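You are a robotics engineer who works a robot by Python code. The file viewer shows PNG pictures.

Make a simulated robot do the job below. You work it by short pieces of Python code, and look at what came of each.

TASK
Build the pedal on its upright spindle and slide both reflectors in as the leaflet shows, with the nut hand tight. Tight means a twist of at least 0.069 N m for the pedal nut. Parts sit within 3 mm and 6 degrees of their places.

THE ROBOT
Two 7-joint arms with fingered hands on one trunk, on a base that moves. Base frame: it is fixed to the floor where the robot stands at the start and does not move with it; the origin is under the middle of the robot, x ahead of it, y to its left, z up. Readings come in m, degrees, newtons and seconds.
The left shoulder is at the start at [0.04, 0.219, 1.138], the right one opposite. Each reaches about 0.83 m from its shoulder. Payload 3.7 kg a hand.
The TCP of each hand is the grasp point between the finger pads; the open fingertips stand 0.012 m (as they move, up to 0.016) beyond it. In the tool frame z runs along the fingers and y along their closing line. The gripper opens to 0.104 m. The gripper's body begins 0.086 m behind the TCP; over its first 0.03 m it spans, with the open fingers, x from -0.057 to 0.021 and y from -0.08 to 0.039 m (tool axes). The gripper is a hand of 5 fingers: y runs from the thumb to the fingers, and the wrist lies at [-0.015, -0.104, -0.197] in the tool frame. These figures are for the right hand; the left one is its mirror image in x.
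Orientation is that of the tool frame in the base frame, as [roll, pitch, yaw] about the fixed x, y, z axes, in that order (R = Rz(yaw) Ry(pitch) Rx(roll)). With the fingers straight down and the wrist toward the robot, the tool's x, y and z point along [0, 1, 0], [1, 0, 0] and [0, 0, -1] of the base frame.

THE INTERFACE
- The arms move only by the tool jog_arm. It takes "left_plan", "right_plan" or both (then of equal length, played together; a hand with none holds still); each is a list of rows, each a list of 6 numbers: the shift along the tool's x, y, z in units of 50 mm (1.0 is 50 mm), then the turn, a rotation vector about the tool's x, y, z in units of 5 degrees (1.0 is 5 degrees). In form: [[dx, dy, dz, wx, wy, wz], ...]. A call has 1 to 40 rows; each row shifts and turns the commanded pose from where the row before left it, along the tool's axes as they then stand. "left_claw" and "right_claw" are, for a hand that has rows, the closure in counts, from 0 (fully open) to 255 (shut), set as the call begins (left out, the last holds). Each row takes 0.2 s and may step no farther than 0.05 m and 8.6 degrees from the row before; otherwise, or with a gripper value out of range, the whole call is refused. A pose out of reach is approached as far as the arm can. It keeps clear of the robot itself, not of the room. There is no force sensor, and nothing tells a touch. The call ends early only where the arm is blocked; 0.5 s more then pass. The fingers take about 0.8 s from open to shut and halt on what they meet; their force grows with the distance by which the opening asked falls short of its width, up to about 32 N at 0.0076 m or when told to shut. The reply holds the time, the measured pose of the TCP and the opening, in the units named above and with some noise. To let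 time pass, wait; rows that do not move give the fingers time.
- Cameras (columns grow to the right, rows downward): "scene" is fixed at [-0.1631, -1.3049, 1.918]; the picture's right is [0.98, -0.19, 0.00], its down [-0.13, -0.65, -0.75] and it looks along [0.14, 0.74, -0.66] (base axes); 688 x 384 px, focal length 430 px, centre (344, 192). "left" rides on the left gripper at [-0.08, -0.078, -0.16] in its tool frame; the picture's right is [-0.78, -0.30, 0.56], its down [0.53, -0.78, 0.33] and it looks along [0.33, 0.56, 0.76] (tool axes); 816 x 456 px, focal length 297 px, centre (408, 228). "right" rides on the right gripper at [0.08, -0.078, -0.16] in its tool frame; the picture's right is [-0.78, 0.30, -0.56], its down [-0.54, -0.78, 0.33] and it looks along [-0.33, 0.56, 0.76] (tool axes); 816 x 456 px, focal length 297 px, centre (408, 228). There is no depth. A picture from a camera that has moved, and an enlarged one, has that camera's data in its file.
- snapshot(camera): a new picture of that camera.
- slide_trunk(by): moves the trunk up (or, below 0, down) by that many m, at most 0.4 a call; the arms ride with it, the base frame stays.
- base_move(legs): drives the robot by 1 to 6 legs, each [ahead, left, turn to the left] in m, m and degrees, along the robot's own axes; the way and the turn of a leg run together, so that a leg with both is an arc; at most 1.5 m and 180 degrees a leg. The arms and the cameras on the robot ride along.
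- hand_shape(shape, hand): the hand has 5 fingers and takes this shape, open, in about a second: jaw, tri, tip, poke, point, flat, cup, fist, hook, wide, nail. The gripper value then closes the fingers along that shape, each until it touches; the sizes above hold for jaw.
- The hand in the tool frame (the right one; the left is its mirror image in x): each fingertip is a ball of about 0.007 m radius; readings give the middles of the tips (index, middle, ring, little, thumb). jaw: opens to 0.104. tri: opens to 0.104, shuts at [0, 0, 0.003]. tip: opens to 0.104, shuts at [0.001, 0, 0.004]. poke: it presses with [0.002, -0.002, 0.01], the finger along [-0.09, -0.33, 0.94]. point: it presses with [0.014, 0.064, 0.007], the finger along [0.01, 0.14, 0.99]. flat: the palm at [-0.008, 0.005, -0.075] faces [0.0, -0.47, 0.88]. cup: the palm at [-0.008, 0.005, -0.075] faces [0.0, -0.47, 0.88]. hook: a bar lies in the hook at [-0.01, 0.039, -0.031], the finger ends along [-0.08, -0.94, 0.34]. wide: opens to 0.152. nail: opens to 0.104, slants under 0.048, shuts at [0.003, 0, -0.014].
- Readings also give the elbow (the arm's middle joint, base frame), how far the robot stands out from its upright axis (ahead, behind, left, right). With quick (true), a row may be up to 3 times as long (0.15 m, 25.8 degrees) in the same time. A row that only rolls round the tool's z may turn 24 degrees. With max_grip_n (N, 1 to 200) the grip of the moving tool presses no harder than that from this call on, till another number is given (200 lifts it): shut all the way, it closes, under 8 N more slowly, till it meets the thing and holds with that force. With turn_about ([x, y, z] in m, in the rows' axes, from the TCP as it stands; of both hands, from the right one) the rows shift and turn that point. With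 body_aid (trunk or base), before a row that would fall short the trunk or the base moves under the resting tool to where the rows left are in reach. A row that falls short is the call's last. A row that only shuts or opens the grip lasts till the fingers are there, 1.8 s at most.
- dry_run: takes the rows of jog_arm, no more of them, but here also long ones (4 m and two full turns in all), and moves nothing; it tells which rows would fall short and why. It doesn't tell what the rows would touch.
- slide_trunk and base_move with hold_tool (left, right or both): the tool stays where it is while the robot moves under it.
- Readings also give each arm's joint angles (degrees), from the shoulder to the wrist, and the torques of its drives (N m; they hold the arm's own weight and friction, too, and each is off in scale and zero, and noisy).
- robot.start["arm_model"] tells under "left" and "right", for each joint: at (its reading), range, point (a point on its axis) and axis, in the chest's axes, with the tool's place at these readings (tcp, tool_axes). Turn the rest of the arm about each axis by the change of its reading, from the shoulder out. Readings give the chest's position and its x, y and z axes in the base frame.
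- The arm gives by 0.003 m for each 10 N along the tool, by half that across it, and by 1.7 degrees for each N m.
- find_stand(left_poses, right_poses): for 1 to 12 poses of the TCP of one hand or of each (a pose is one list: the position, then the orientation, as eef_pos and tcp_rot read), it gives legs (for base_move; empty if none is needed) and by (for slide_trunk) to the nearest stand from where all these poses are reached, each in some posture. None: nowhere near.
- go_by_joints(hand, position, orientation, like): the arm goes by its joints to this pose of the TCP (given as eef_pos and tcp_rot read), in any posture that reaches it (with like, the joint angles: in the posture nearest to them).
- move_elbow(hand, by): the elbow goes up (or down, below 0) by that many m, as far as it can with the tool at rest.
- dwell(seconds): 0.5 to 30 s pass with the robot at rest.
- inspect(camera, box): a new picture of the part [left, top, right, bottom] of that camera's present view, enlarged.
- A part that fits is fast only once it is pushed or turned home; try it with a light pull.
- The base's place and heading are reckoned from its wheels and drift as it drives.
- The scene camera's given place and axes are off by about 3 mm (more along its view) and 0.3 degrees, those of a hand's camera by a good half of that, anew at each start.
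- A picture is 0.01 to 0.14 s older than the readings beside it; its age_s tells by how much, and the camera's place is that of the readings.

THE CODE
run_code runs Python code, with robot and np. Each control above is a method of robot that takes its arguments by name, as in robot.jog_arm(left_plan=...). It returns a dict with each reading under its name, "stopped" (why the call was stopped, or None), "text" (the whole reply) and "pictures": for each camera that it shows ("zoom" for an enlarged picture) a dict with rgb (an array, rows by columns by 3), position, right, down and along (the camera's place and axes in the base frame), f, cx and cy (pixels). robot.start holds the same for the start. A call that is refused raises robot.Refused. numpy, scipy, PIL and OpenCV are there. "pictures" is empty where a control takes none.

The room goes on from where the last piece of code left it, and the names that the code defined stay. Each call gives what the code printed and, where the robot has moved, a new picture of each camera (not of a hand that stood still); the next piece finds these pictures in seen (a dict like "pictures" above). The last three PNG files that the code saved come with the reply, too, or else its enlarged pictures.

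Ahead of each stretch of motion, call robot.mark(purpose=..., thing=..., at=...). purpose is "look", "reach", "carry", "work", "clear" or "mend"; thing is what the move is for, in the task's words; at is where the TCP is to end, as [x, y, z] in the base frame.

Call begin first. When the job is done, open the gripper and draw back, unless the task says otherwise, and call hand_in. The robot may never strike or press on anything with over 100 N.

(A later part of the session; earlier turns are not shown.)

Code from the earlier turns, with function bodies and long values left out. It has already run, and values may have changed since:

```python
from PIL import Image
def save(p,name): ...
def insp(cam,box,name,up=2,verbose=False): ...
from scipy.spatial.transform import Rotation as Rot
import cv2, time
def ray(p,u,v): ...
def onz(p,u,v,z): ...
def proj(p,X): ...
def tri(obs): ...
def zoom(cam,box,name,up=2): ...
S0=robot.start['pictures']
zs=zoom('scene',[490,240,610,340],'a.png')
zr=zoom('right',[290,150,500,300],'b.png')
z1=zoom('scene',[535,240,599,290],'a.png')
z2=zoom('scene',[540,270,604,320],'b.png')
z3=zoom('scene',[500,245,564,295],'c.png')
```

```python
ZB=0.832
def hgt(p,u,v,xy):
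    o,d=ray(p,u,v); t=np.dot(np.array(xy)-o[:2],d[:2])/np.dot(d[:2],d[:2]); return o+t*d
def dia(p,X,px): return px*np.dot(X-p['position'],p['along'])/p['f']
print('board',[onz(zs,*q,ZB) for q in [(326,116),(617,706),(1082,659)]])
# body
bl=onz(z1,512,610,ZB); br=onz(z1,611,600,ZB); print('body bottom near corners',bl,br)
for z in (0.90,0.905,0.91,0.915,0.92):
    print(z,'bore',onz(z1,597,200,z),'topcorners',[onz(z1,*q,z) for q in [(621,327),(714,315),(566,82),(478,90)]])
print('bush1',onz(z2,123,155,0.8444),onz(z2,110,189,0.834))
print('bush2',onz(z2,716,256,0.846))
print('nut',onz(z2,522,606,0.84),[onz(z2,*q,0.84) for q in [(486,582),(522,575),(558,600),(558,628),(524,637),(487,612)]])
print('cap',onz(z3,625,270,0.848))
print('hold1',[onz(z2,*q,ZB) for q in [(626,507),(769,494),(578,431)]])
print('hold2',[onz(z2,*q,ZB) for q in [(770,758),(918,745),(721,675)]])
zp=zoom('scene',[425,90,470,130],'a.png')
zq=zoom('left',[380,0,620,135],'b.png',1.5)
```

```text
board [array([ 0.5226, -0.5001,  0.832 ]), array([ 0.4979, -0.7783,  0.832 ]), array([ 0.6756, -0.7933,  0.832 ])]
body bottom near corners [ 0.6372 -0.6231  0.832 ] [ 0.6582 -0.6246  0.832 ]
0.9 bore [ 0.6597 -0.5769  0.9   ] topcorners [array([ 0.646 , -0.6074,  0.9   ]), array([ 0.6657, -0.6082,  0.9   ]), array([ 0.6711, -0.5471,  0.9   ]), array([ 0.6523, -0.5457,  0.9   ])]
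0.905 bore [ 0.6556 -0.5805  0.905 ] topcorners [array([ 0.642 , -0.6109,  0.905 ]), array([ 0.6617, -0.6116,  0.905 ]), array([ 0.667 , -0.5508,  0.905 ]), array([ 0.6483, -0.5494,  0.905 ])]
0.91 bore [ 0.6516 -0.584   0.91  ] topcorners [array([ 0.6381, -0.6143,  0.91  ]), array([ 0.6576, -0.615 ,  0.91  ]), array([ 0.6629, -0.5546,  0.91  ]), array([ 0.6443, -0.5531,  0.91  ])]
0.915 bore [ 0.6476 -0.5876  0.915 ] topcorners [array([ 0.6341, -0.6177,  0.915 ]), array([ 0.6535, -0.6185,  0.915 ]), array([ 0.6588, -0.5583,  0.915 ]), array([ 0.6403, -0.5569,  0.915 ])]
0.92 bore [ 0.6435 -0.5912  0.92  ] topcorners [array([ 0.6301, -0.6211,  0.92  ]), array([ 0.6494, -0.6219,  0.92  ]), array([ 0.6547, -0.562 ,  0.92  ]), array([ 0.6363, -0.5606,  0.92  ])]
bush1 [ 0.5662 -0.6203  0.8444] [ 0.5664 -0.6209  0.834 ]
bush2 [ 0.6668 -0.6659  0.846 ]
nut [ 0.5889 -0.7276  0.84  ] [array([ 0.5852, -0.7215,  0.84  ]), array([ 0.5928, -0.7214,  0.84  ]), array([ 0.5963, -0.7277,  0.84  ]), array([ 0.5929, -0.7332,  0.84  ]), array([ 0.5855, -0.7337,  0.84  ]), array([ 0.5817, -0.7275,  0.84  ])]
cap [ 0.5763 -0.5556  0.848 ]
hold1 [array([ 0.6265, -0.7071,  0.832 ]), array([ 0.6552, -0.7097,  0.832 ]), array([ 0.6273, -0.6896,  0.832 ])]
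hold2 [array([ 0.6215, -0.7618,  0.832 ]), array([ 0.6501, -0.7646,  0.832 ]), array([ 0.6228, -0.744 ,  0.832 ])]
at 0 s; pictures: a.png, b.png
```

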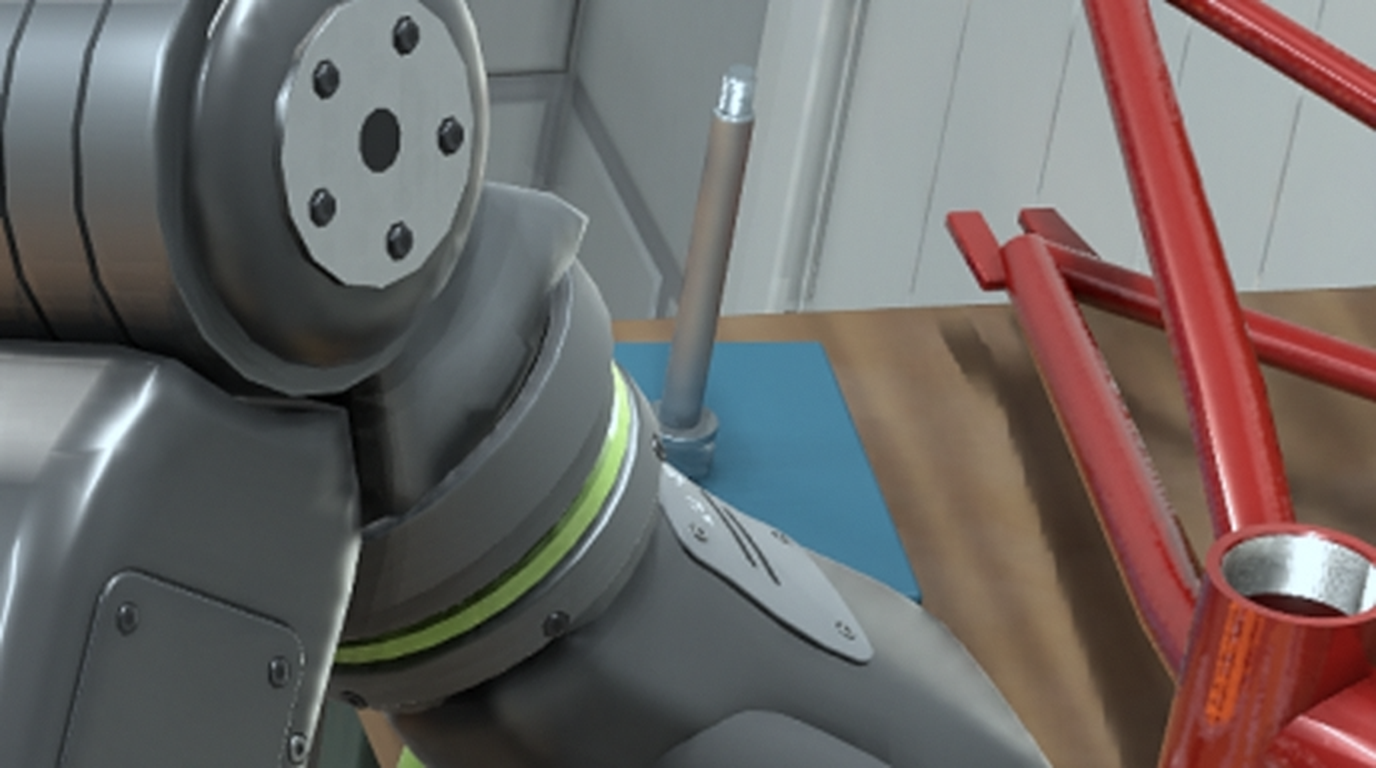

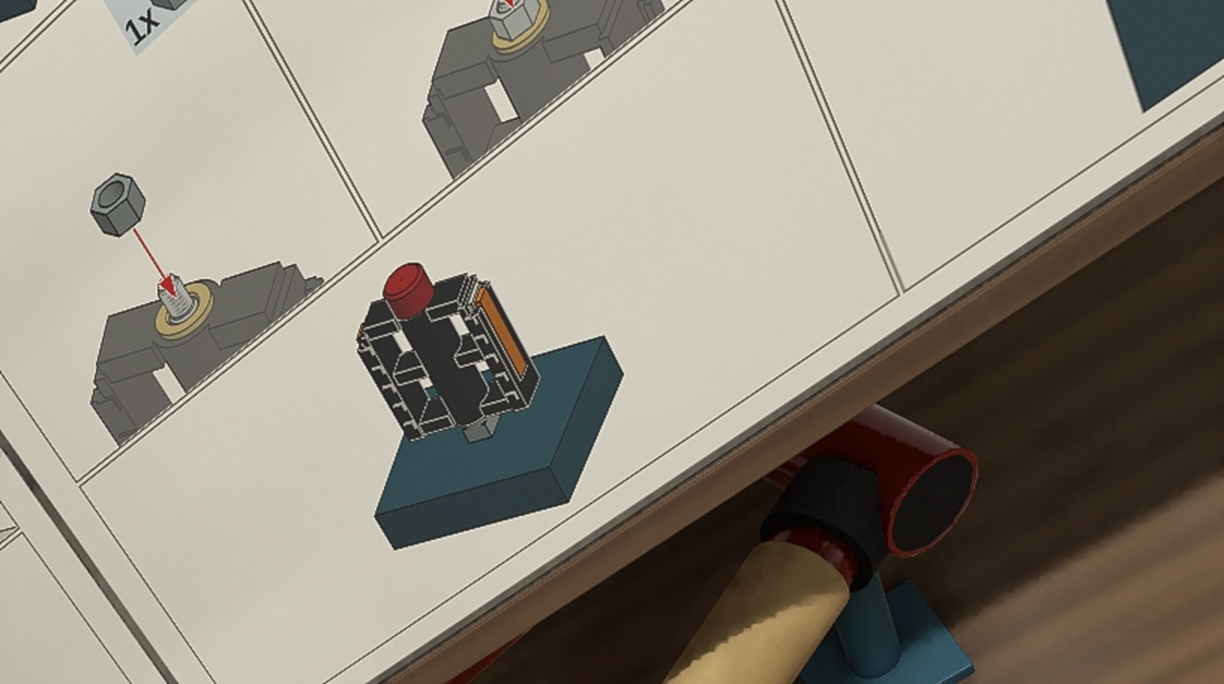

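```python
ZT=0.826
for zs_ in (0.846,0.851,0.856):
    b=onz(zp,685,462,zs_); print(zs_,'spindle foot',b,'top',hgt(zp,738,72,b[:2]),'shoulder',hgt(zp,734,115,b[:2]),'collar',hgt(zp,688,422,b[:2]), 'dia',dia(zp,b,38),dia(zp,b,32))
    print('  block corners',onz(zp,822,342,zs_),onz(zp,920,598,zs_))
sc=S0['scene']; lf=S0['left']
print('bench corners', onz(lf,345,397,ZT), onz(sc,531,347,ZT), onz(sc,634,339,ZT))
print('block corner left cam',onz(lf,352,377,0.851))
print('leaflet low edge',tri([(sc,592,199,),(S0['right'],460,122)]))
z=zoom('scene',[400,150,688,384],'a.png')
z=zoom('scene',[420,20,580,200],'b.png')
z=zoom('right',[0,0,300,220],'c.png',1.5)
```

```text
0.846 spindle foot [0.6566 0.3457 0.846 ] top [0.6528 0.3476 0.9523] shoulder [0.6536 0.3472 0.941 ] collar [0.6556 0.3462 0.8572] dia 0.009385991070159496 0.007903992480134311
  block corners [0.7117 0.3937 0.846 ] [0.6893 0.2757 0.846 ]
0.851 spindle foot [0.6527 0.338  0.851 ] top [0.649  0.3398 0.9568] shoulder [0.6498 0.3395 0.9455] collar [0.6518 0.3385 0.8621] dia 0.009342213126735242 0.00786712684356652
  block corners [0.7076 0.3858 0.851 ] [0.6853 0.2683 0.851 ]
0.856 spindle foot [0.6489 0.3303 0.856 ] top [0.6452 0.3321 0.9613] shoulder [0.646  0.3318 0.9501] collar [0.648  0.3308 0.867 ] dia 0.00929843518331099 0.007830261206998729
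  block corners [0.7035 0.3779 0.856 ] [0.6813 0.2609 0.856 ]
bench corners [0.5865 0.4554 0.826 ] [ 0.4516 -0.8119  0.826 ] [ 0.7433 -0.8443  0.826 ]
block corner left cam [0.6104 0.4033 0.851 ]
leaflet low edge (array([ 0.7948, -0.4685,  1.002 ]), [np.float64(0.002543518188530312), np.float64(0.0025435181885304086)])
at 0 s; pictures: a.png, b.png, c.png
```

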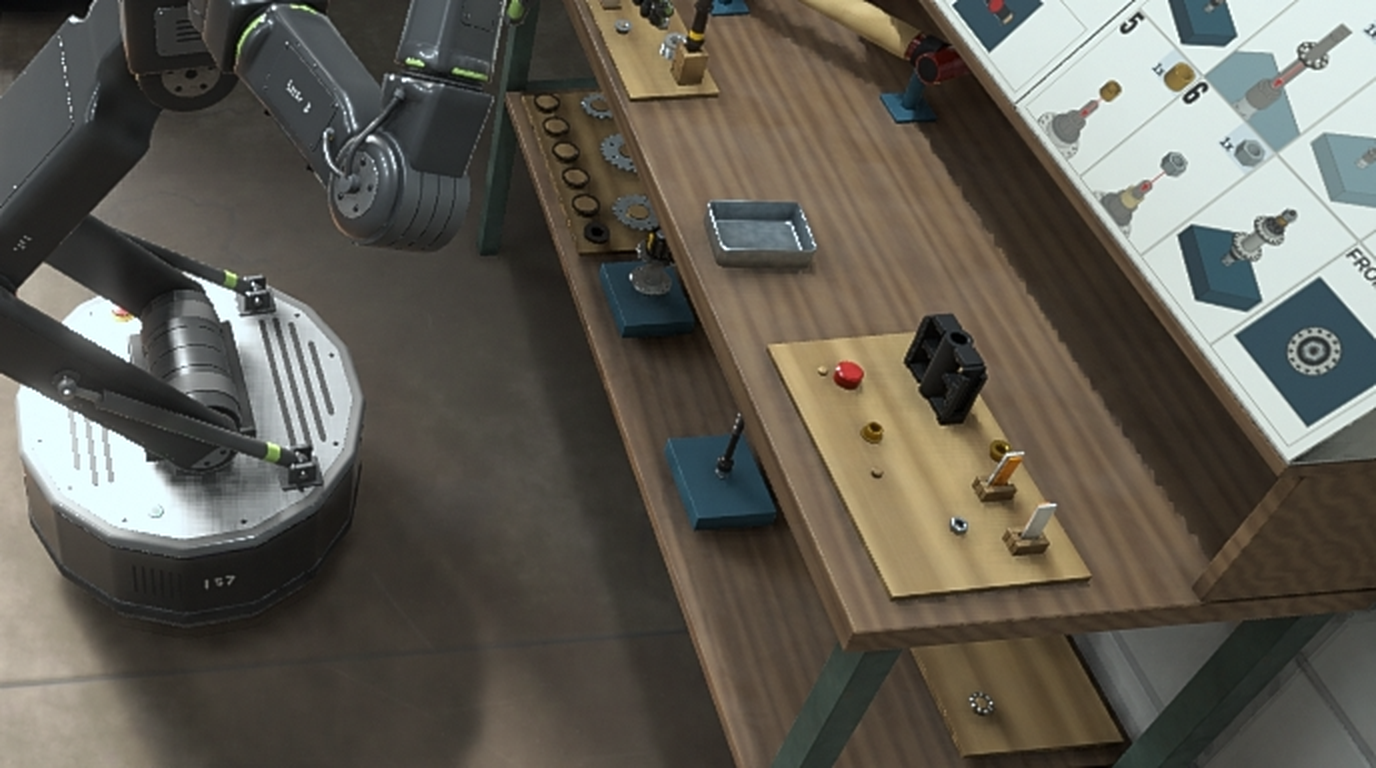

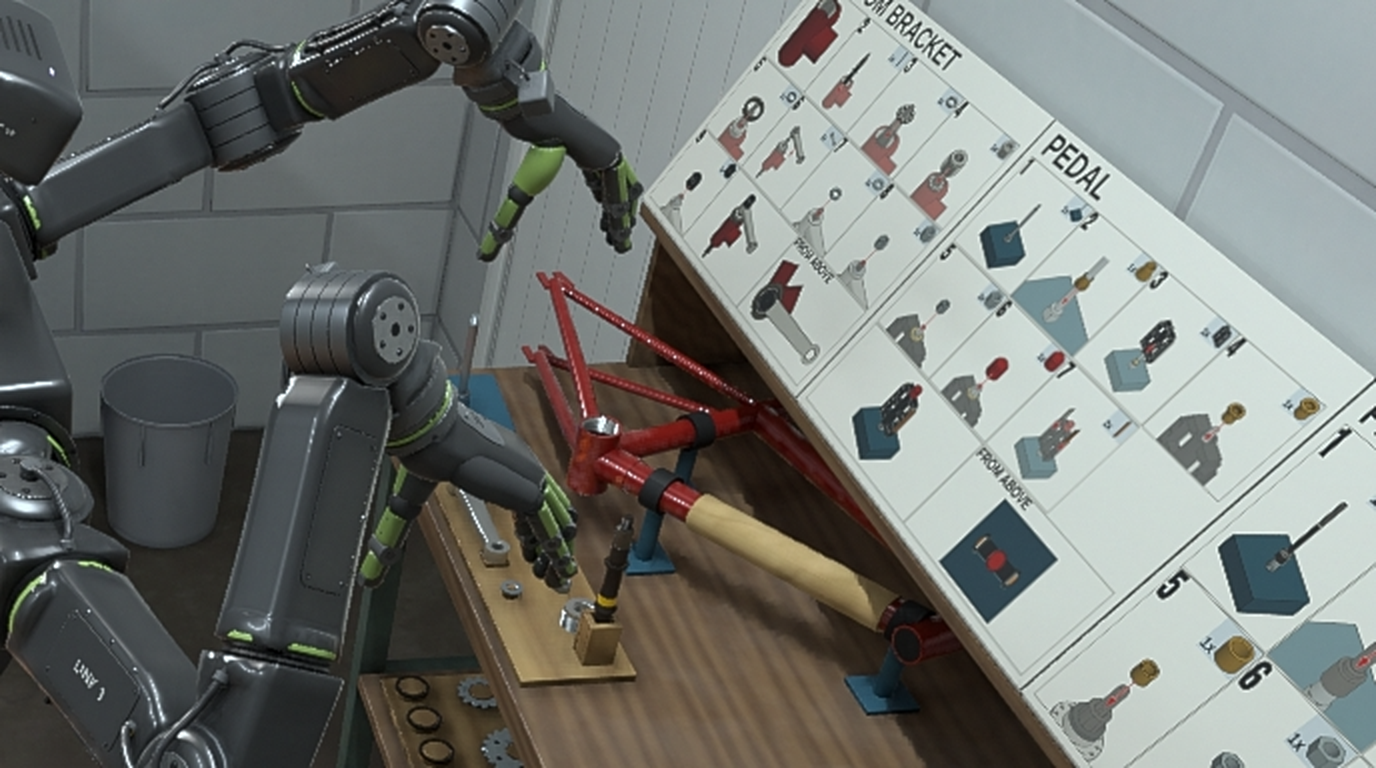

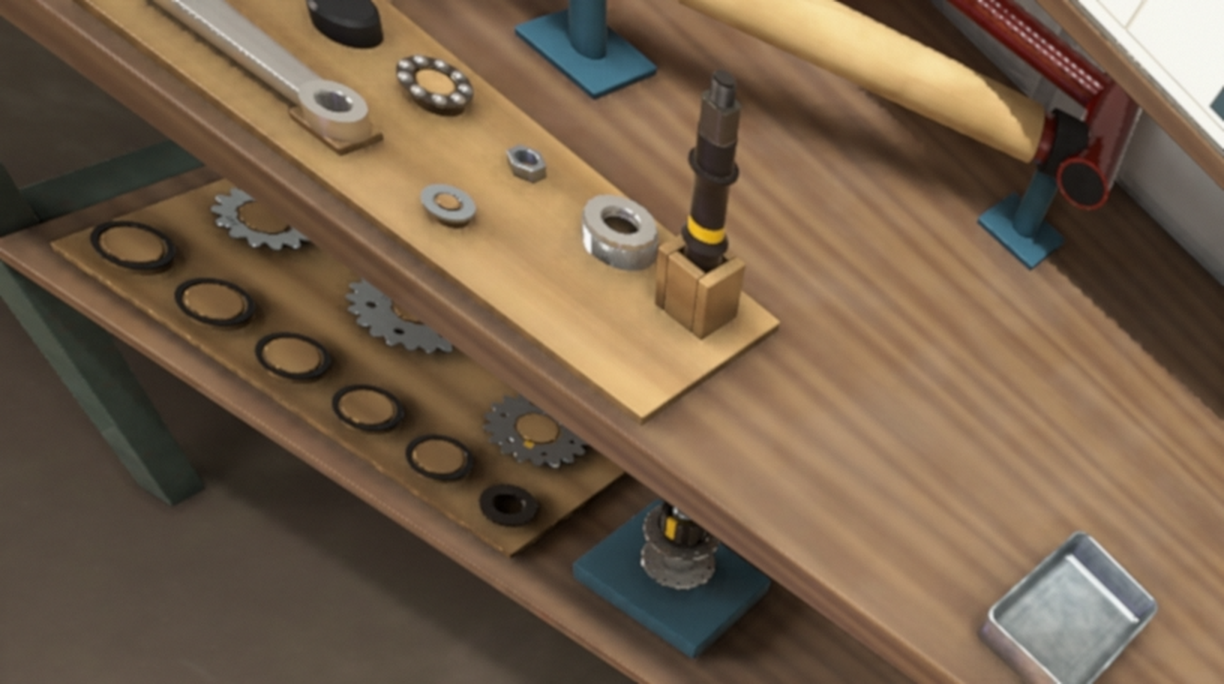

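```python
from scipy.optimize import least_squares
AM=robot.start['arm_model']
def fk(h,q,full=False):
    m=AM[h]; R=np.eye(3); t=np.zeros(3); pts=[]; axs=[]
    for i in range(7):
        a=np.array(m['axis'][i]); a=a/np.linalg.norm(a); p=np.array(m['point'][i])
        pts.append(R@p+t); axs.append(R@a)
        Ri=Rot.from_rotvec(a*np.radians(q[i]-m['at'][i])).as_matrix()
        t=t+R@(p-Ri@p); R=R@Ri
    T=np.array(m['tool_axes']).T
    if full: return R@np.array(m['tcp'])+t,R@T,np.array(pts),np.array(axs)
    return R@np.array(m['tcp'])+t,R@T
def Rz(a): return Rot.from_euler('z',a,degrees=True).as_matrix()
def RPY(r): return Rot.from_euler('xyz',r,degrees=True).as_matrix()
def toRPY(R): return Rot.from_matrix(R).as_euler('xyz',degrees=True)
D0=np.array([[0,1,0],[1,0,0],[0,0,-1.]]).T
def Rdown(yaw,tilt=0,tx=0):  # yaw = bearing of tool y
    return Rz(yaw)@D0@Rot.from_euler('y',tilt,degrees=True).as_matrix()@Rot.from_euler('x',tx,degrees=True).as_matrix()
def ik(h,P,R,stand,q0,margin=3,it=60):
    bx,by,hd,cz=stand; C=Rz(hd); Pc=C.T@(np.array(P)-[bx,by,cz]); Rc=C.T@R
    rg=np.array(AM[h]['range']); lo=rg[:,0]+margin; hi=rg[:,1]-margin
    q=np.clip(np.array(q0,float),lo,hi)
    for k in range(it):
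        p,Rr,pts,axs=fk(h,q,True)
        e=np.r_[Pc-p,0.2*Rot.from_matrix(Rc@Rr.T).as_rotvec()]
        if np.linalg.norm(e)<2e-4: break
        J=np.vstack([np.cross(axs,p-pts).T,0.2*axs.T])
        act=np.ones(7,bool)
        for _ in range(3):
            Ja=J*act
            dq=np.degrees(Ja.T@np.linalg.solve(Ja@Ja.T+1e-4*np.eye(6),e))
            bad=((q<=lo)&(dq<0))|((q>=hi)&(dq>0))
            if not bad.any(): break
            act&=~bad
        s=np.abs(dq).max()
        if s>15: dq*=15/s
        q=np.clip(q+dq,lo,hi)
    return q,np.linalg.norm(e)
qR0=robot.start['right_joint angles']; qL0=robot.start['left_joint angles']
print(fk('right',qR0))
print('shelf corner',tri([(S0['right'],0,77+0),(sc,421.5,178)]))
for u,v in [(484,384),(452,270),(422,179)]: print([onz(sc,u,v,z) for z in (0.35,0.4,0.45,0.5)])
print('low block corner',tri([(zs,95,337),(zr,243,462)]),tri([(zs,95,337),(zr,122,597)]))
SP=np.array([0.655,0.342,0.96])
def yawrange(h,P,stand,q0,y0,tilt=0):
    q,e=ik(h,P,Rdown(y0,tilt),stand,q0,it=150)
    if e>1e-3: return None
    out=[]
    for s in (-1,1):
        qq=q.copy(); y=y0
        while abs(y-y0)<250:
            q2,e=ik(h,P,Rdown(y+s*10,tilt),stand,qq,it=25)
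            if e>1e-3: break
            y+=s*10; qq=q2
        out.append(y)
    return out,np.round(q)
t=time.time()
for stand in [(0.13,0.02,30,1.137),(0.15,0.0,20,1.137),(0.15,0.05,40,1.137),(0.15,0.02,30,1.05),(0.15,0.02,30,1.22)]:
    print(stand)
    print('  sp R',yawrange('right',SP,stand,qR0,50))
    print('  sp L',yawrange('left',SP,stand,qL0,0))
    print('  b2',yawrange('right',[0.667,-0.666,0.845],stand,qR0,-50))
    print('  r2',yawrange('right',[0.636,-0.753,0.89],stand,qR0,-60))
print(time.time()-t)
```

```text
(array([ 0.3103, -0.368 ,  0.0476]), array([[-0.0019,  1.    ,  0.0032],
       [ 1.    ,  0.0019, -0.0027],
       [-0.0027,  0.0032, -1.    ]]))
shelf corner (array([0.5951, 0.3784, 0.437 ]), [np.float64(0.004525575689806912), np.float64(0.004525575689807173)])
[array([ 0.4765, -0.698 ,  0.35  ]), array([ 0.4561, -0.7173,  0.4   ]), array([ 0.4357, -0.7367,  0.45  ]), array([ 0.4153, -0.756 ,  0.5   ])]
[array([ 0.558 , -0.1807,  0.35  ]), array([ 0.535 , -0.2165,  0.4   ]), array([ 0.512 , -0.2524,  0.45  ]), array([ 0.489 , -0.2882,  0.5   ])]
[array([0.6345, 0.4683, 0.35  ]), array([0.6091, 0.4118, 0.4   ]), array([0.5837, 0.3552, 0.45  ]), array([0.5582, 0.2987, 0.5   ])]
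low block corner (array([ 0.6073, -0.3368,  0.4646]), [np.float64(0.04034589576921621), np.float64(0.040345895769215975)]) (array([ 0.5737, -0.3276,  0.4352]), [np.float64(0.0030022210865588675), np.float64(0.003002221086558766)])
(0.13, 0.02, 30, 1.137)
  sp R ([-30, 70], array([  76.,    9.,  -62.,   72., -133.,   78., -146.]))
  sp L ([-60, 100], array([ 80.,  17., -68.,  73.,  61., -70.,  23.]))
  b2 ([-120, -40], array([  94.,  111., -113.,   57., -103.,   41., -142.]))
  r2 ([-90, -60], array([ 105.,  103., -112.,   27.,  -96.,   48., -162.]))
(0.15, 0.0, 20, 1.137)
  sp R ([10, 60], array([  80.,   -8.,  -67.,   56., -130.,   72., -150.]))
  sp L ([-90, 130], array([ 76.,  37., -65.,  90.,  61., -73.,  29.]))
  b2 ([-130, -30], array([  72.,  101.,  -98.,   67., -107.,   40., -127.]))
  r2 ([-110, -50], array([  78.,   99.,  -96.,   48.,  -99.,   47., -142.]))
(0.15, 0.05, 40, 1.137)
  sp R ([-70, 80], array([  70.,   28.,  -57.,   94., -134.,   86., -137.]))
  sp L ([-60, 70], array([ 81.,   3., -71.,  69.,  60., -69.,  23.]))
  b2 ([-110, -50], array([ 122.,  126.,  -95.,   45., -124.,   55., -169.]))
  r2 None
(0.15, 0.02, 30, 1.05)
  sp R ([-30, 70], array([  86.,    8.,  -62.,   72., -126.,   85., -144.]))
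  sp L ([-70, 100], array([ 87.,  18., -64.,  76.,  65., -80.,  23.]))
  b2 ([-130, -40], array([  87.,  117.,  -92.,   65., -107.,   55., -146.]))
  r2 ([-100, -60], array([  86.,  109.,  -79.,   36., -107.,   60., -160.]))
(0.15, 0.02, 30, 1.22)
  sp R ([-30, 70], array([  67.,   10.,  -66.,   75., -140.,   72., -142.]))
  sp L ([-70, 110], array([ 72.,  21., -73.,  78.,  55., -63.,  27.]))
  b2 ([-110, -40], array([ 110.,  110., -139.,   52., -103.,   30., -139.]))
  r2 ([-80, -60], array([ 132.,  107., -140.,   23.,  -96.,   40., -164.]))
1.3558876514434814
at 0 s; pictures: none, as the robot has not moved
```

```python
qRb=[80,30,-60,80,60,-80,40]
for stand in [(0.2,0.0,15,1.137),(0.2,0.0,25,1.137),(0.2,0.0,35,1.137),(0.2,0.05,25,1.137),(0.2,-0.05,35,1.137),(0.2,-0.05,45,1.137),(0.2,0.0,25,1.05),(0.2,0.0,25,1.21)]:
    print(stand)
    for nm,q0 in (('A',qR0),('B',qRb)):
        print(nm,'  sp R',yawrange('right',SP,stand,q0,50))
        print(nm,'  body',yawrange('right',[0.65,-0.585,0.9],stand,q0,-40))
        print(nm,'  b2',yawrange('right',[0.667,-0.666,0.845],stand,q0,-50))
        print(nm,'  r2',yawrange('right',[0.636,-0.753,0.89],stand,q0,-70))
    print('  sp L',yawrange('left',SP,stand,qL0,0))
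```

```text
(0.2, 0.0, 15, 1.137)
A   sp R ([20, 70], array([  81.,  -14.,  -71.,   61., -130.,   73., -143.]))
A   body ([-190, -20], array([  68.,  113.,  -85.,   99., -116.,   49., -123.]))
A   b2 ([-140, -30], array([  70.,  102.,  -95.,   77., -113.,   41., -122.]))
A   r2 ([-120, -50], array([  72.,  101.,  -90.,   60., -110.,   52., -123.]))
B   sp R ([20, 100], array([ 82., -13., -73.,  61.,  52., -72.,  37.]))
B   body ([-190, 80], array([ 51., 114., -76.,  99.,  67., -42.,  62.]))
B   b2 ([-140, 20], array([ 45., 103., -78.,  77.,  71., -35.,  61.]))
B   r2 ([-120, -10], array([ 52., 101., -77.,  60.,  76., -49.,  59.]))
  sp L ([-150, 160], array([ 71.,  52., -62., 107.,  61., -76.,  36.]))
(0.2, 0.0, 25, 1.137)
A   sp R ([-10, 70], array([  78.,   -0.,  -68.,   74., -134.,   79., -137.]))
A   body ([-200, -20], array([  84.,  128.,  -96.,  100., -116.,   51., -131.]))
A   b2 ([-150, -30], array([  89.,  118., -109.,   78., -115.,   43., -130.]))
A   r2 ([-130, -50], array([  91.,  115., -101.,   60., -114.,   54., -129.]))
B   sp R ([-10, 130], array([ 80.,   1., -72.,  74.,  50., -77.,  45.]))
B   body ([-200, 90], array([ 55., 127., -90., 100.,  70., -34.,  60.]))
B   b2 ([-150, 20], array([ 49., 114., -96.,  78.,  80., -25.,  61.]))
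B   r2 ([-130, -10], array([ 61., 113., -96.,  60.,  85., -42.,  56.]))
  sp L ([-110, 150], array([ 75.,  37., -65.,  97.,  61., -75.,  31.]))
(0.2, 0.0, 35, 1.137)
A   sp R ([-40, 80], array([  75.,   13.,  -65.,   85., -136.,   85., -133.]))
A   body None
A   b2 ([-150, -40], array([ 138.,  139.,  -93.,   76., -143.,   72., -164.]))
A   r2 ([-130, -50], array([ 131.,  128.,  -84.,   56., -149.,   72., -154.]))
B   sp R ([-40, 150], array([ 79.,  14., -70.,  85.,  49., -82.,  51.]))
B   body ([-200, 80], array([  60.,  139., -101.,   99.,   76.,  -28.,   53.]))
B   b2 ([-150, 20], array([  54.,  123., -112.,   76.,   94.,  -16.,   51.]))
B   r2 ([-130, -20], array([  73.,  124., -108.,   56.,   89.,  -40.,   48.]))
  sp L ([-80, 120], array([ 77.,  22., -68.,  86.,  61., -73.,  25.]))
(0.2, 0.05, 25, 1.137)
A   sp R ([-40, 80], array([  75.,    8.,  -67.,   87., -133.,   83., -135.]))
A   body ([-170, -30], array([  88.,  126.,  -97.,   89., -110.,   49., -143.]))
A   b2 ([-130, -40], array([  94.,  115., -112.,   63., -104.,   41., -146.]))
A   r2 ([-100, -60], array([  98.,  106., -107.,   37., -103.,   50., -147.]))
B   sp R ([-40, 150], array([ 78.,  10., -71.,  87.,  50., -81.,  47.]))
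B   body ([-170, 50], array([ 56., 125., -92.,  89.,  84., -30.,  44.]))
B   b2 ([-130, 0], array([  55.,  110., -102.,   63.,  102.,  -24.,   35.]))
B   r2 ([-100, -40], array([  70.,  104., -105.,   37.,  100.,  -42.,   34.]))
  sp L ([-130, 150], array([ 76.,  32., -67., 101.,  57., -78.,  39.]))
(0.2, -0.05, 35, 1.137)
A   sp R ([-10, 80], array([  78.,    4.,  -66.,   71., -136.,   81., -135.]))
A   body ([-290, -20], array([  88.,  144.,  -98.,  110., -120.,   55., -128.]))
A   b2 ([-160, -30], array([ 124.,  142., -101.,   89., -137.,   69., -146.]))
A   r2 ([-150, -50], array([ 136.,  135.,  -87.,   74., -154.,   81., -149.]))
B   sp R ([-10, 130], array([ 81.,   5., -71.,  71.,  48., -78.,  47.]))
B   body ([-200, 140], array([ 61., 141., -99., 110.,  63., -34.,  68.]))
B   b2 ([-170, 40], array([  54.,  127., -108.,   89.,   66.,  -22.,   77.]))
B   r2 ([-150, 10], array([  67.,  130., -105.,   74.,   78.,  -41.,   65.]))
  sp L ([-70, 120], array([ 77.,  25., -66.,  81.,  65., -71.,  16.]))
(0.2, -0.05, 45, 1.137)
A   sp R ([-40, 80], array([  74.,   18.,  -62.,   84., -138.,   87., -131.]))
A   body None
A   b2 None
A   r2 ([-140, -60], array([ 136.,  140.,  -68.,   68., -161.,   81., -161.]))
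B   sp R ([-40, 150], array([ 79.,  20., -69.,  84.,  47., -83.,  53.]))
B   body ([-210, 210], array([  37.,  144., -114.,  106.,   29.,   -6.,  118.]))
B   b2 ([-160, 30], array([  43.,  129., -124.,   85.,   50.,   -3.,  108.]))
B   r2 ([-140, 0], array([  64.,  137., -118.,   68.,   95.,  -31.,   56.]))
  sp L ([-50, 100], array([ 80.,  10., -68.,  67.,  67., -68.,   9.]))
(0.2, 0.0, 25, 1.05)
A   sp R ([-10, 70], array([  89.,   -2.,  -67.,   70., -124.,   84., -139.]))
A   body ([-190, -20], array([  81.,  129.,  -80.,  100., -107.,   63., -138.]))
A   b2 ([-150, -40], array([  83.,  121.,  -90.,   81., -110.,   55., -137.]))
A   r2 ([-130, -50], array([  82.,  116.,  -81.,   61., -113.,   65., -135.]))
B   sp R ([-10, 120], array([ 89.,  -1., -67.,  70.,  56., -83.,  41.]))
B   body ([-190, 80], array([ 66., 131., -77., 100.,  79., -53.,  45.]))
B   b2 ([-150, 30], array([ 60., 122., -86.,  81.,  81., -43.,  47.]))
B   r2 ([-130, -10], array([ 65., 117., -80.,  61.,  79., -57.,  48.]))
  sp L ([-100, 130], array([ 83.,  34., -60.,  94.,  67., -84.,  29.]))
(0.2, 0.0, 25, 1.21)
A   sp R ([-10, 70], array([  70.,    0.,  -71.,   73., -140.,   73., -137.]))
A   body ([-190, -20], array([  90.,  125., -111.,   97., -125.,   42., -123.]))
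A   b2 ([-140, -40], array([  98.,  114., -127.,   71., -118.,   33., -123.]))
A   r2 ([-120, -50], array([ 101.,  112., -121.,   55., -113.,   44., -125.]))
B   sp R ([-10, 130], array([ 73.,   1., -76.,  73.,  44., -71.,  46.]))
B   body ([-190, 80], array([ 49., 119., -98.,  97.,  52., -23.,  83.]))
B   b2 ([-140, 10], array([  37.,  104., -101.,   71.,   69.,  -12.,   82.]))
B   r2 ([-120, -20], array([  53.,  105., -109.,   55.,   96.,  -27.,   60.]))
  sp L ([-110, 150], array([ 68.,  38., -69.,  97.,  55., -66.,  32.]))
at 0 s; pictures: none, as the robot has not moved
```

```python
rt=S0['right']
print('BB spindle top',tri([(lf,567,225),(rt,233,28)]), tri([(sc,479.5,143),(rt,233,28)]))
print('BB shell top',tri([(lf,421,266),(sc,479.5,120)]))
print('leaflet low edge pts',tri([(lf,424,152),(sc,553.5,112)]),tri([(rt,443,98),(sc,592,180.5)]),tri([(rt,575,227),(sc,661,290)]))
print('leaflet top',tri([(lf,127,145),(sc,538,9)]),'low-left',onz(sc,493,66,1.0))
zb=zoom('scene',[260,220,400,350],'a.png')
for z in (0.2,0.25,0.3): print(z,onz(sc,327,272,z),onz(sc,379,275,z),onz(sc,275,272,z))
# nut height
c=onz(z2,513,661,ZB); print('nut h',hgt(z2,524,638,c[:2]),c)
c=onz(z3,620,366,ZB); print('cap',c)
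print('dropouts along ray',[onz(zp,965,215,z) for z in (0.9,0.95,1.0)])
za=zoom('scene',[440,75,500,125],'b.png')
```

```text
BB spindle top (array([ 0.6182, -0.0906,  0.9792]), [np.float64(0.0011139495927440925), np.float64(0.0011139495927439758)]) (array([ 0.5834, -0.1074,  1.0045]), [np.float64(0.005101048238100766), np.float64(0.005101048238100964)])
BB shell top (array([0.6978, 0.1258, 0.9424]), [np.float64(0.0009478926232648281), np.float64(0.0009478926232649213)])
leaflet low edge pts (array([0.9244, 0.0244, 0.9853]), [np.float64(0.04109265030311893), np.float64(0.04109265030311882)]) (array([ 0.8226, -0.4093,  1.0125]), [np.float64(0.014047770426862404), np.float64(0.014047770426862258)]) (array([ 0.7344, -0.8245,  1.0315]), [np.float64(0.003691732185375843), np.float64(0.0036917321853760315)])
leaflet top (array([1.0228, 0.4176, 1.2848]), [np.float64(0.002354580839102471), np.float64(0.00235458083910256)]) low-left [0.918  0.4857 1.    ]
0.2 [0.0104 0.0338 0.2   ] [ 0.2603 -0.0336  0.2   ] [-0.2441  0.0832  0.2   ]
0.25 [ 0.0054 -0.0052  0.25  ] [ 0.248  -0.0706  0.25  ] [-0.2418  0.0428  0.25  ]
0.3 [ 0.0003 -0.0441  0.3   ] [ 0.2357 -0.1076  0.3   ] [-0.2394  0.0024  0.3   ]
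nut h [ 0.5859 -0.7336  0.8393] [ 0.5861 -0.7338  0.832 ]
cap [ 0.5735 -0.5675  0.832 ]
dropouts along ray [array([0.725 , 0.3587, 0.9   ]), array([0.6813, 0.277 , 0.95  ]), array([0.6377, 0.1953, 1.    ])]
at 0 s; pictures: a.png, b.png
```

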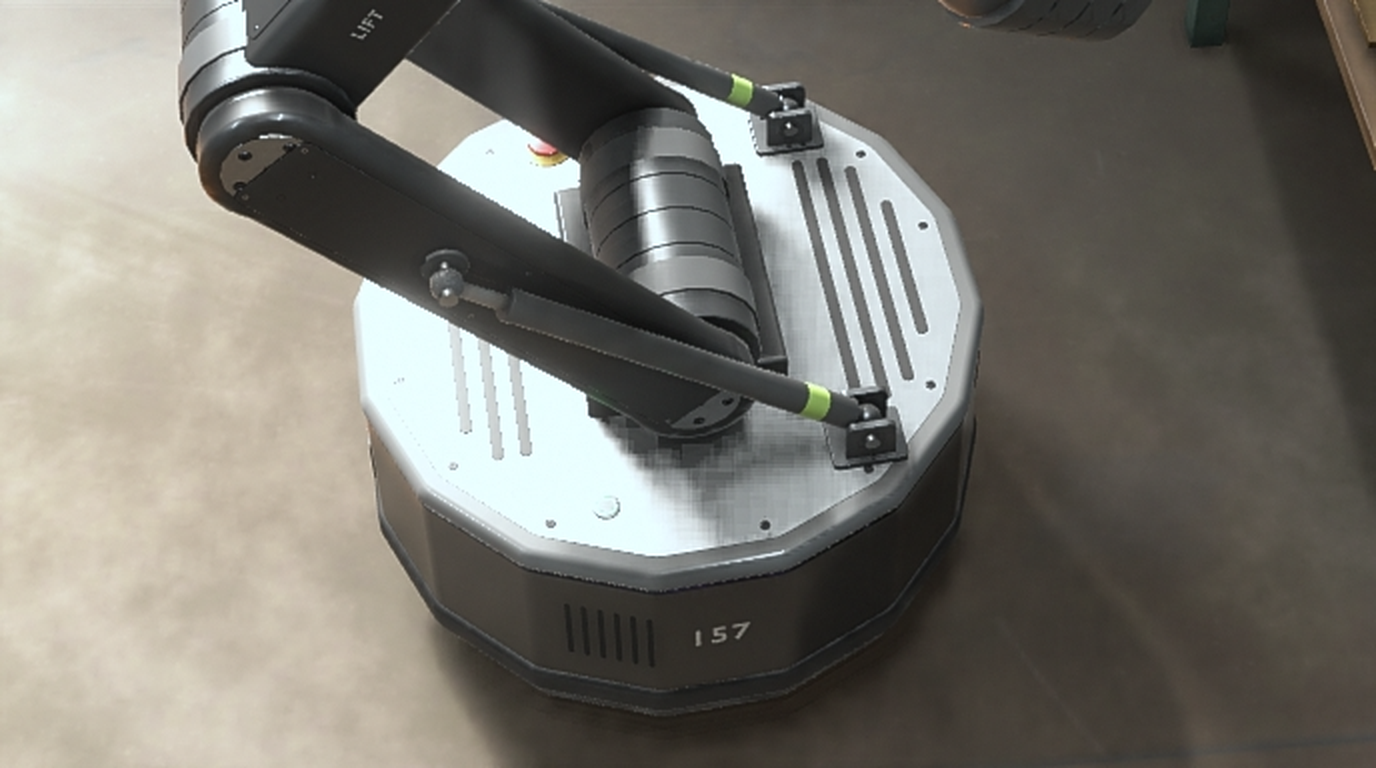

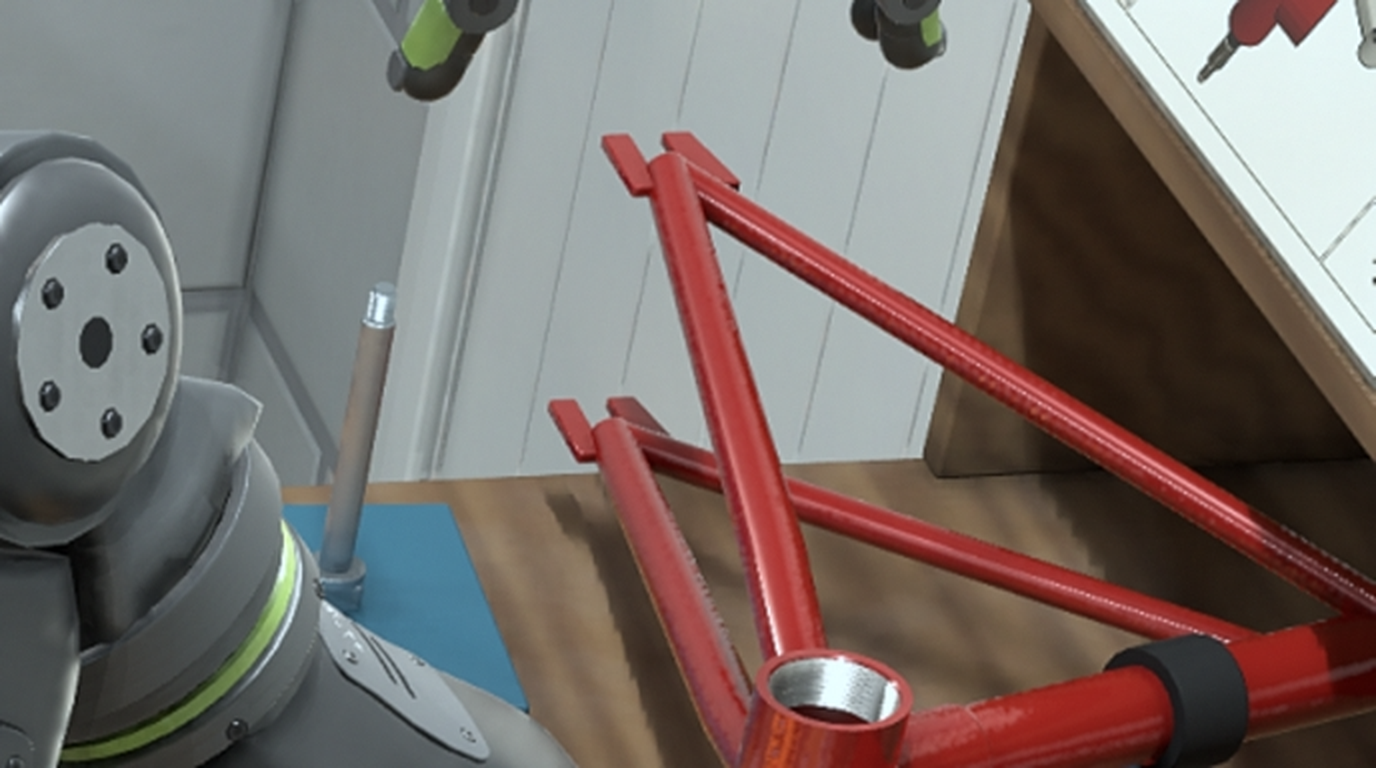

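```python
print('dropouts',onz(za,615,137,0.967),onz(za,563,402,0.85),onz(za,668,160,0.967))
for stand in [(0.19,0.02,30,1.137),(0.17,0.02,30,1.137),(0.2,0.02,27,1.137)]:
    print(stand)
    print('  sp R',yawrange('right',SP,stand,qRb,50))
    print('  sp R tilt',yawrange('right',SP,stand,qRb,50,-20),yawrange('right',SP,stand,qRb,50,20))
    print('  body',yawrange('right',[0.65,-0.585,0.9],stand,qRb,-40))
    print('  nut',yawrange('right',[0.589,-0.728,0.84],stand,qRb,-70))
    print('  r2',yawrange('right',[0.636,-0.753,0.89],stand,qRb,-70))
    print('  r2 tilt',yawrange('right',[0.636,-0.753,0.89],stand,qRb,-70,-20),yawrange('right',[0.636,-0.753,0.89],stand,qRb,-70,20))
    q=np.array(qRb,float)
    for P,y in [((0.57,-0.62,0.85),-55),((0.58,-0.6,1.0),-55),((0.64,-0.45,1.06),-35),((0.68,-0.3,1.08),-15),((0.70,-0.15,1.08),5),((0.70,0,1.08),25),((0.68,0.17,1.07),45),((0.655,0.34,1.03),55)]:
        q,e=ik('right',P,Rdown(y),stand,q,it=100); print('     ',P,np.round(q),round(e,4))
print(Rdown(0,20))
```

```text
dropouts [0.7448 0.3978 0.967 ] [0.7684 0.4408 0.85  ] [0.7547 0.3809 0.967 ]
(0.19, 0.02, 30, 1.137)
  sp R ([-40, 140], array([ 79.,  11., -71.,  83.,  50., -80.,  47.]))
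  sp R tilt ([0, 180], array([ 84.,   3., -80.,  80.,  42., -90.,  45.])) ([-60, 110], array([ 71.,  17., -62.,  84.,  59., -69.,  46.]))
  body ([-170, 60], array([ 58., 131., -96.,  94.,  79., -30.,  50.]))
  nut ([-140, -10], array([  62.,  119., -116.,   64.,   91.,  -27.,   60.]))
  r2 ([-110, -30], array([  71.,  114., -106.,   48.,   93.,  -41.,   43.]))
  r2 tilt ([-80, 10], array([  65.,  104., -101.,   41.,   80.,  -54.,   44.])) ([-150, -50], array([  82.,  121., -111.,   49.,  113.,  -31.,   30.]))
      (0.57, -0.62, 0.85) [  60.  134. -110.   96.   60.  -26.   78.] 0.0
      (0.58, -0.6, 1.0) [ 78. 144. -81. 101.  73. -65.  49.] 0.0001
      (0.64, -0.45, 1.06) [ 76. 137. -63. 117.  79. -75.  50.] 0.0001
      (0.68, -0.3, 1.08) [ 69. 122. -48. 126.  83. -81.  55.] 0.0
      (0.7, -0.15, 1.08) [ 59.  92. -28. 129.  78. -95.  58.] 0.0
      (0.7, 0, 1.08) [  69.   56.  -33.  123.   66. -111.   52.] 0.0
      (0.68, 0.17, 1.07) [  76.   31.  -46.  108.   58. -104.   43.] 0.0001
      (0.655, 0.34, 1.03) [ 79.   7. -56.  81.  49. -90.  35.] 0.0001
(0.17, 0.02, 30, 1.137)
  sp R ([-30, 130], array([ 79.,  11., -70.,  80.,  50., -78.,  44.]))
  sp R tilt ([0, 170], array([ 84.,   4., -79.,  77.,  42., -87.,  43.])) ([-60, 100], array([ 72.,  17., -61.,  80.,  61., -68.,  42.]))
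  body ([-180, 50], array([ 57., 128., -94.,  91.,  80., -31.,  50.]))
  nut ([-130, -10], array([  62.,  116., -115.,   61.,   92.,  -28.,   59.]))
  r2 ([-110, -30], array([  71.,  110., -105.,   43.,   95.,  -42.,   41.]))
  r2 tilt ([-80, 10], array([  63.,   99., -101.,   33.,   84.,  -54.,   41.])) ([-140, -50], array([  82.,  118., -112.,   45.,  115.,  -32.,   29.]))
      (0.57, -0.62, 0.85) [  56.  131. -108.   94.   61.  -25.   80.] 0.0
      (0.58, -0.6, 1.0) [ 46. 144. -84.  99.  90. -39.  56.] 0.0001
      (0.64, -0.45, 1.06) [ 59. 140. -61. 114.  85. -62.  53.] 0.0
      (0.68, -0.3, 1.08) [ 50. 128. -41. 123.  88. -67.  56.] 0.0
      (0.7, -0.15, 1.08) [ 24. 107.  -4. 125.  84. -77.  59.] 0.0
      (0.7, 0, 1.08) [-18. 126.  29. 119.  92. -56.  59.] 0.0
      (0.68, 0.17, 1.07) [-45. 144.  55. 104.  94. -51.  52.] 0.0001
      (0.655, 0.34, 1.03) [-63. 144.  68. 104.  76. -36.  56.] 0.0986
(0.2, 0.02, 27, 1.137)
  sp R ([-30, 140], array([ 79.,   7., -71.,  82.,  50., -80.,  47.]))
  sp R tilt ([10, 170], array([ 84.,  -1., -80.,  78.,  42., -89.,  45.])) ([-50, 110], array([ 72.,  13., -63.,  83.,  59., -69.,  46.]))
  body ([-190, 70], array([ 57., 129., -93.,  96.,  76., -31.,  53.]))
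  nut ([-140, -10], array([  58.,  117., -112.,   67.,   88.,  -27.,   63.]))
  r2 ([-120, -20], array([  67.,  112., -102.,   52.,   91.,  -41.,   47.]))
  r2 tilt ([-90, 10], array([ 60., 103., -95.,  45.,  77., -56.,  47.])) ([-150, -50], array([  78.,  119., -110.,   53.,  114.,  -29.,   32.]))
      (0.57, -0.62, 0.85) [  56.  132. -107.   98.   57.  -26.   82.] 0.0001
      (0.58, -0.6, 1.0) [ 60. 144. -82. 103.  81. -50.  55.] 0.0001
      (0.64, -0.45, 1.06) [ 67. 137. -61. 119.  82. -69.  53.] 0.0
      (0.68, -0.3, 1.08) [ 59. 123. -41. 127.  86. -76.  57.] 0.0
      (0.7, -0.15, 1.08) [  47.   78.   -9.  129.   72. -108.   56.] 0.0
      (0.7, 0, 1.08) [  72.   53.  -37.  123.   66. -110.   53.] 0.0
      (0.68, 0.17, 1.07) [  78.   28.  -49.  107.   58. -103.   44.] 0.0001
      (0.655, 0.34, 1.03) [ 81.   4. -59.  79.  50. -88.  36.] 0.0001
[[ 0.      1.      0.    ]
 [ 0.9397  0.      0.342 ]
 [ 0.342   0.     -0.9397]]
at 0 s; pictures: none, as the robot has not moved
```

```python
ST=(0.19,0.02,27,1.137)
def rel(P,R,st=ST):
    C=Rz(st[2]); return C.T@(np.array(P)-[st[0],st[1],0]),C.T@R
Pw=np.array([0.54,-0.61,0.99]); Rw=Rdown(-60,10)
q,e=ik('right',Pw,Rw,ST,[56,125,-95,98,70,-35,65],it=100); print(q,e)
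Pr,Rr=rel(Pw,Rw); print(Pr,toRPY(Rr))
robot.mark(purpose='reach',thing='lower bush',at=[0.566,-0.62,0.845])
r=robot.go_by_joints(hand='right',position=Pr.tolist(),orientation=toRPY(Rr).tolist(),like=[float(x) for x in q])
print(r['text'])
```

```text
[117.1815 144.     -77.1525 103.5806  56.9736 -87.2845  38.0952] 3.021230394268528e-05
[ 0.0258 -0.7202  0.99  ] [180. -10.   3.]
clock: 6.5
left_eef_pos: [0.5477, 0.0219, 1.2002]
left_tcp_rot: [-180.0, -0.2, 90.0]
left_gripper_width: 0.1036
left_shape: jaw
left_fingertips: [[-0.006, 0.058, 0.0031], [0.0109, 0.0585, 0.0041], [0.0279, 0.0602, -0.0005], [0.0434, 0.0569, -0.0184], [0.0004, -0.059, 0.0022]]
left_joint angles: [106.2, 10.6, -62.5, 73.6, 62.9, -105.1, 54.3]
left_joint torques: [15.91, 1.08, 4.98, -1.31, -0.37, 0.35, 0.12]
left_elbow: [0.34, 0.2623, 1.2359]
right_eef_pos: [0.0253, -0.7206, 0.9907]
right_tcp_rot: [-179.9, -9.8, 2.9]
right_gripper_width: 0.1038
right_shape: jaw
right_fingertips: [[0.0069, 0.0582, 0.0026], [-0.0111, 0.059, 0.004], [-0.0281, 0.06, -0.0003], [-0.0434, 0.0568, -0.0187], [0.0004, -0.0586, 0.0023]]
right_joint angles: [115.3, 144.8, -77.1, 104.6, 58.1, -86.3, 39.4]
right_joint torques: [-6.74, -6.13, 5.98, 2.29, -0.31, 0.69, -0.01]
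right_elbow: [-0.1819, -0.4153, 1.0372]
trunk travel left (down, up): [-0.375, 0.096]
robot x, y, heading: [0.0, 0.0024, 0.1]
stands out: [0.624, 0.36, 0.334, 0.797]
chest position: [0.0001, -0.0018, 1.1394]
chest axes: [[1.0, 0.0, 0.0001], [0.0, 1.0, 0.0021], [-0.0001, -0.0021, 1.0]]
at 6 s; pictures: scene, right
```

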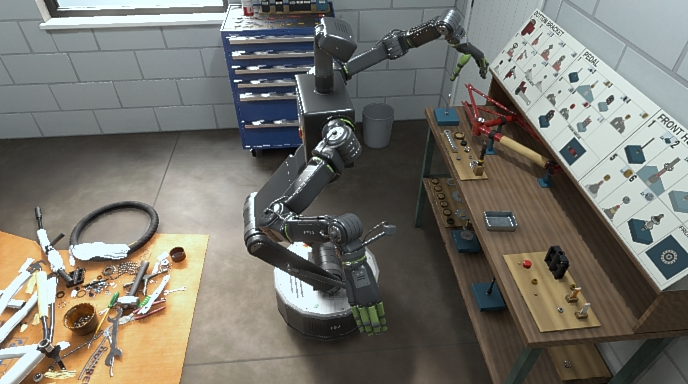

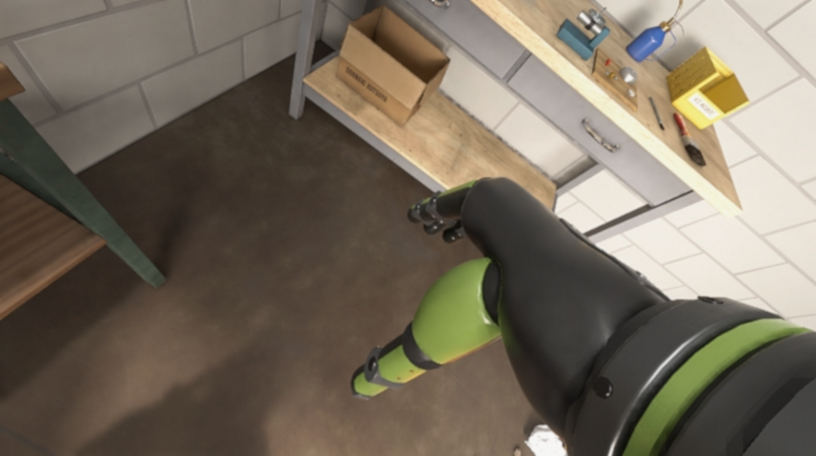

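```python
from scipy.spatial.transform import Slerp
from scipy.interpolate import PchipInterpolator
def meas(r,h): return np.array(r[h+'_eef_pos'],float),RPY(r[h+'_tcp_rot'])
def rows_from(P0,R0,poses):
    rows=[]; P=np.array(P0,float); R=R0
    for Pn,Rn in poses:
        d=R.T@(np.array(Pn)-P); w=Rot.from_matrix(R.T@Rn).as_rotvec(degrees=True)
        rows.append([float(x) for x in np.r_[d/0.05,w/5]]); P=np.array(Pn,float); R=Rn
    return rows
def path(P0,R0,wps,step=0.04,astep=7.5,n=None,ease=0.5,nmin=1):
    Ps=[np.array(P0,float)]+[np.array(w[0],float) for w in wps]; Rs=[R0]+[w[1] for w in wps]
    L=[0]
    for i in range(1,len(Ps)):
        L.append(L[-1]+max(np.linalg.norm(Ps[i]-Ps[i-1])/step,np.degrees(Rot.from_matrix(Rs[i-1].T@Rs[i]).magnitude())/astep,1e-3))
    L=np.array(L); f=PchipInterpolator(L,np.array(Ps),axis=0); sl=Slerp(L,Rot.from_matrix(np.array(Rs)))
    N=n or max(nmin,int(np.ceil(L[-1]+(2*ease if L[-1]>1 else 0))))
    while True:
        w=np.ones(N)
        if N>=4: w[0]=w[-1]=1-ease*0.9
        if N>=10: w[1]=w[-2]=1-ease*0.3
        s=np.clip(np.cumsum(w)/w.sum()*L[-1],0,L[-1])
        poses=[(f(x),sl(x).as_matrix()) for x in s]
        rows=np.array(rows_from(P0,R0,poses))
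        if np.linalg.norm(rows[:,:3],axis=1).max()*0.05<=0.0495 and np.linalg.norm(rows[:,3:],axis=1).max()*5<=8.5: return poses
        N+=1
P0,R0=meas(r,'right')
def emu(st,wps,h='right',P0=P0,R0=R0):
    poses=[rel(P,R,st) for P,R in wps]
    rr=robot.dry_run(**{h+'_plan':rows_from(P0,R0,poses)})
    return rr
wps=[((0.566,-0.62,0.845),Rdown(-60,15)),((0.58,-0.6,0.98),Rdown(-55,15)),((0.64,-0.45,1.05),Rdown(-35,15)),((0.68,-0.3,1.07),Rdown(-15,15)),((0.70,-0.15,1.07),Rdown(5,15)),((0.70,0,1.07),Rdown(25,15)),((0.68,0.17,1.06),Rdown(45,15)),((0.655,0.34,1.02),Rdown(55,15)),((0.655,0.34,0.88),Rdown(55,15))]
rr=emu(ST,wps); print(rr.keys()); print(rr['text'])
sp0=zoom('scene',[425,85,475,130],'a.png')
```

```text
dict_keys(['stopped', 'text', 'right hand would fall short', 'right fingertips at the last pose, as now bent (base frame)', 'pictures'])
right hand would fall short: row 1 (row 1: joint 1, 2 at its end (1 is at the shoulder); short by 0.044 m and 2.0 degrees; another posture of the arm reaches the last pose; with body_aid the robot looks for a place from which the rows are in reach)
right fingertips at the last pose, as now bent (base frame): [[0.607, 0.108, 0.879], [0.616, 0.094, 0.874], [0.625, 0.079, 0.873], [0.631, 0.061, 0.888], [0.507, 0.048, 0.878]]
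at 6 s; pictures: scene, a.png
```

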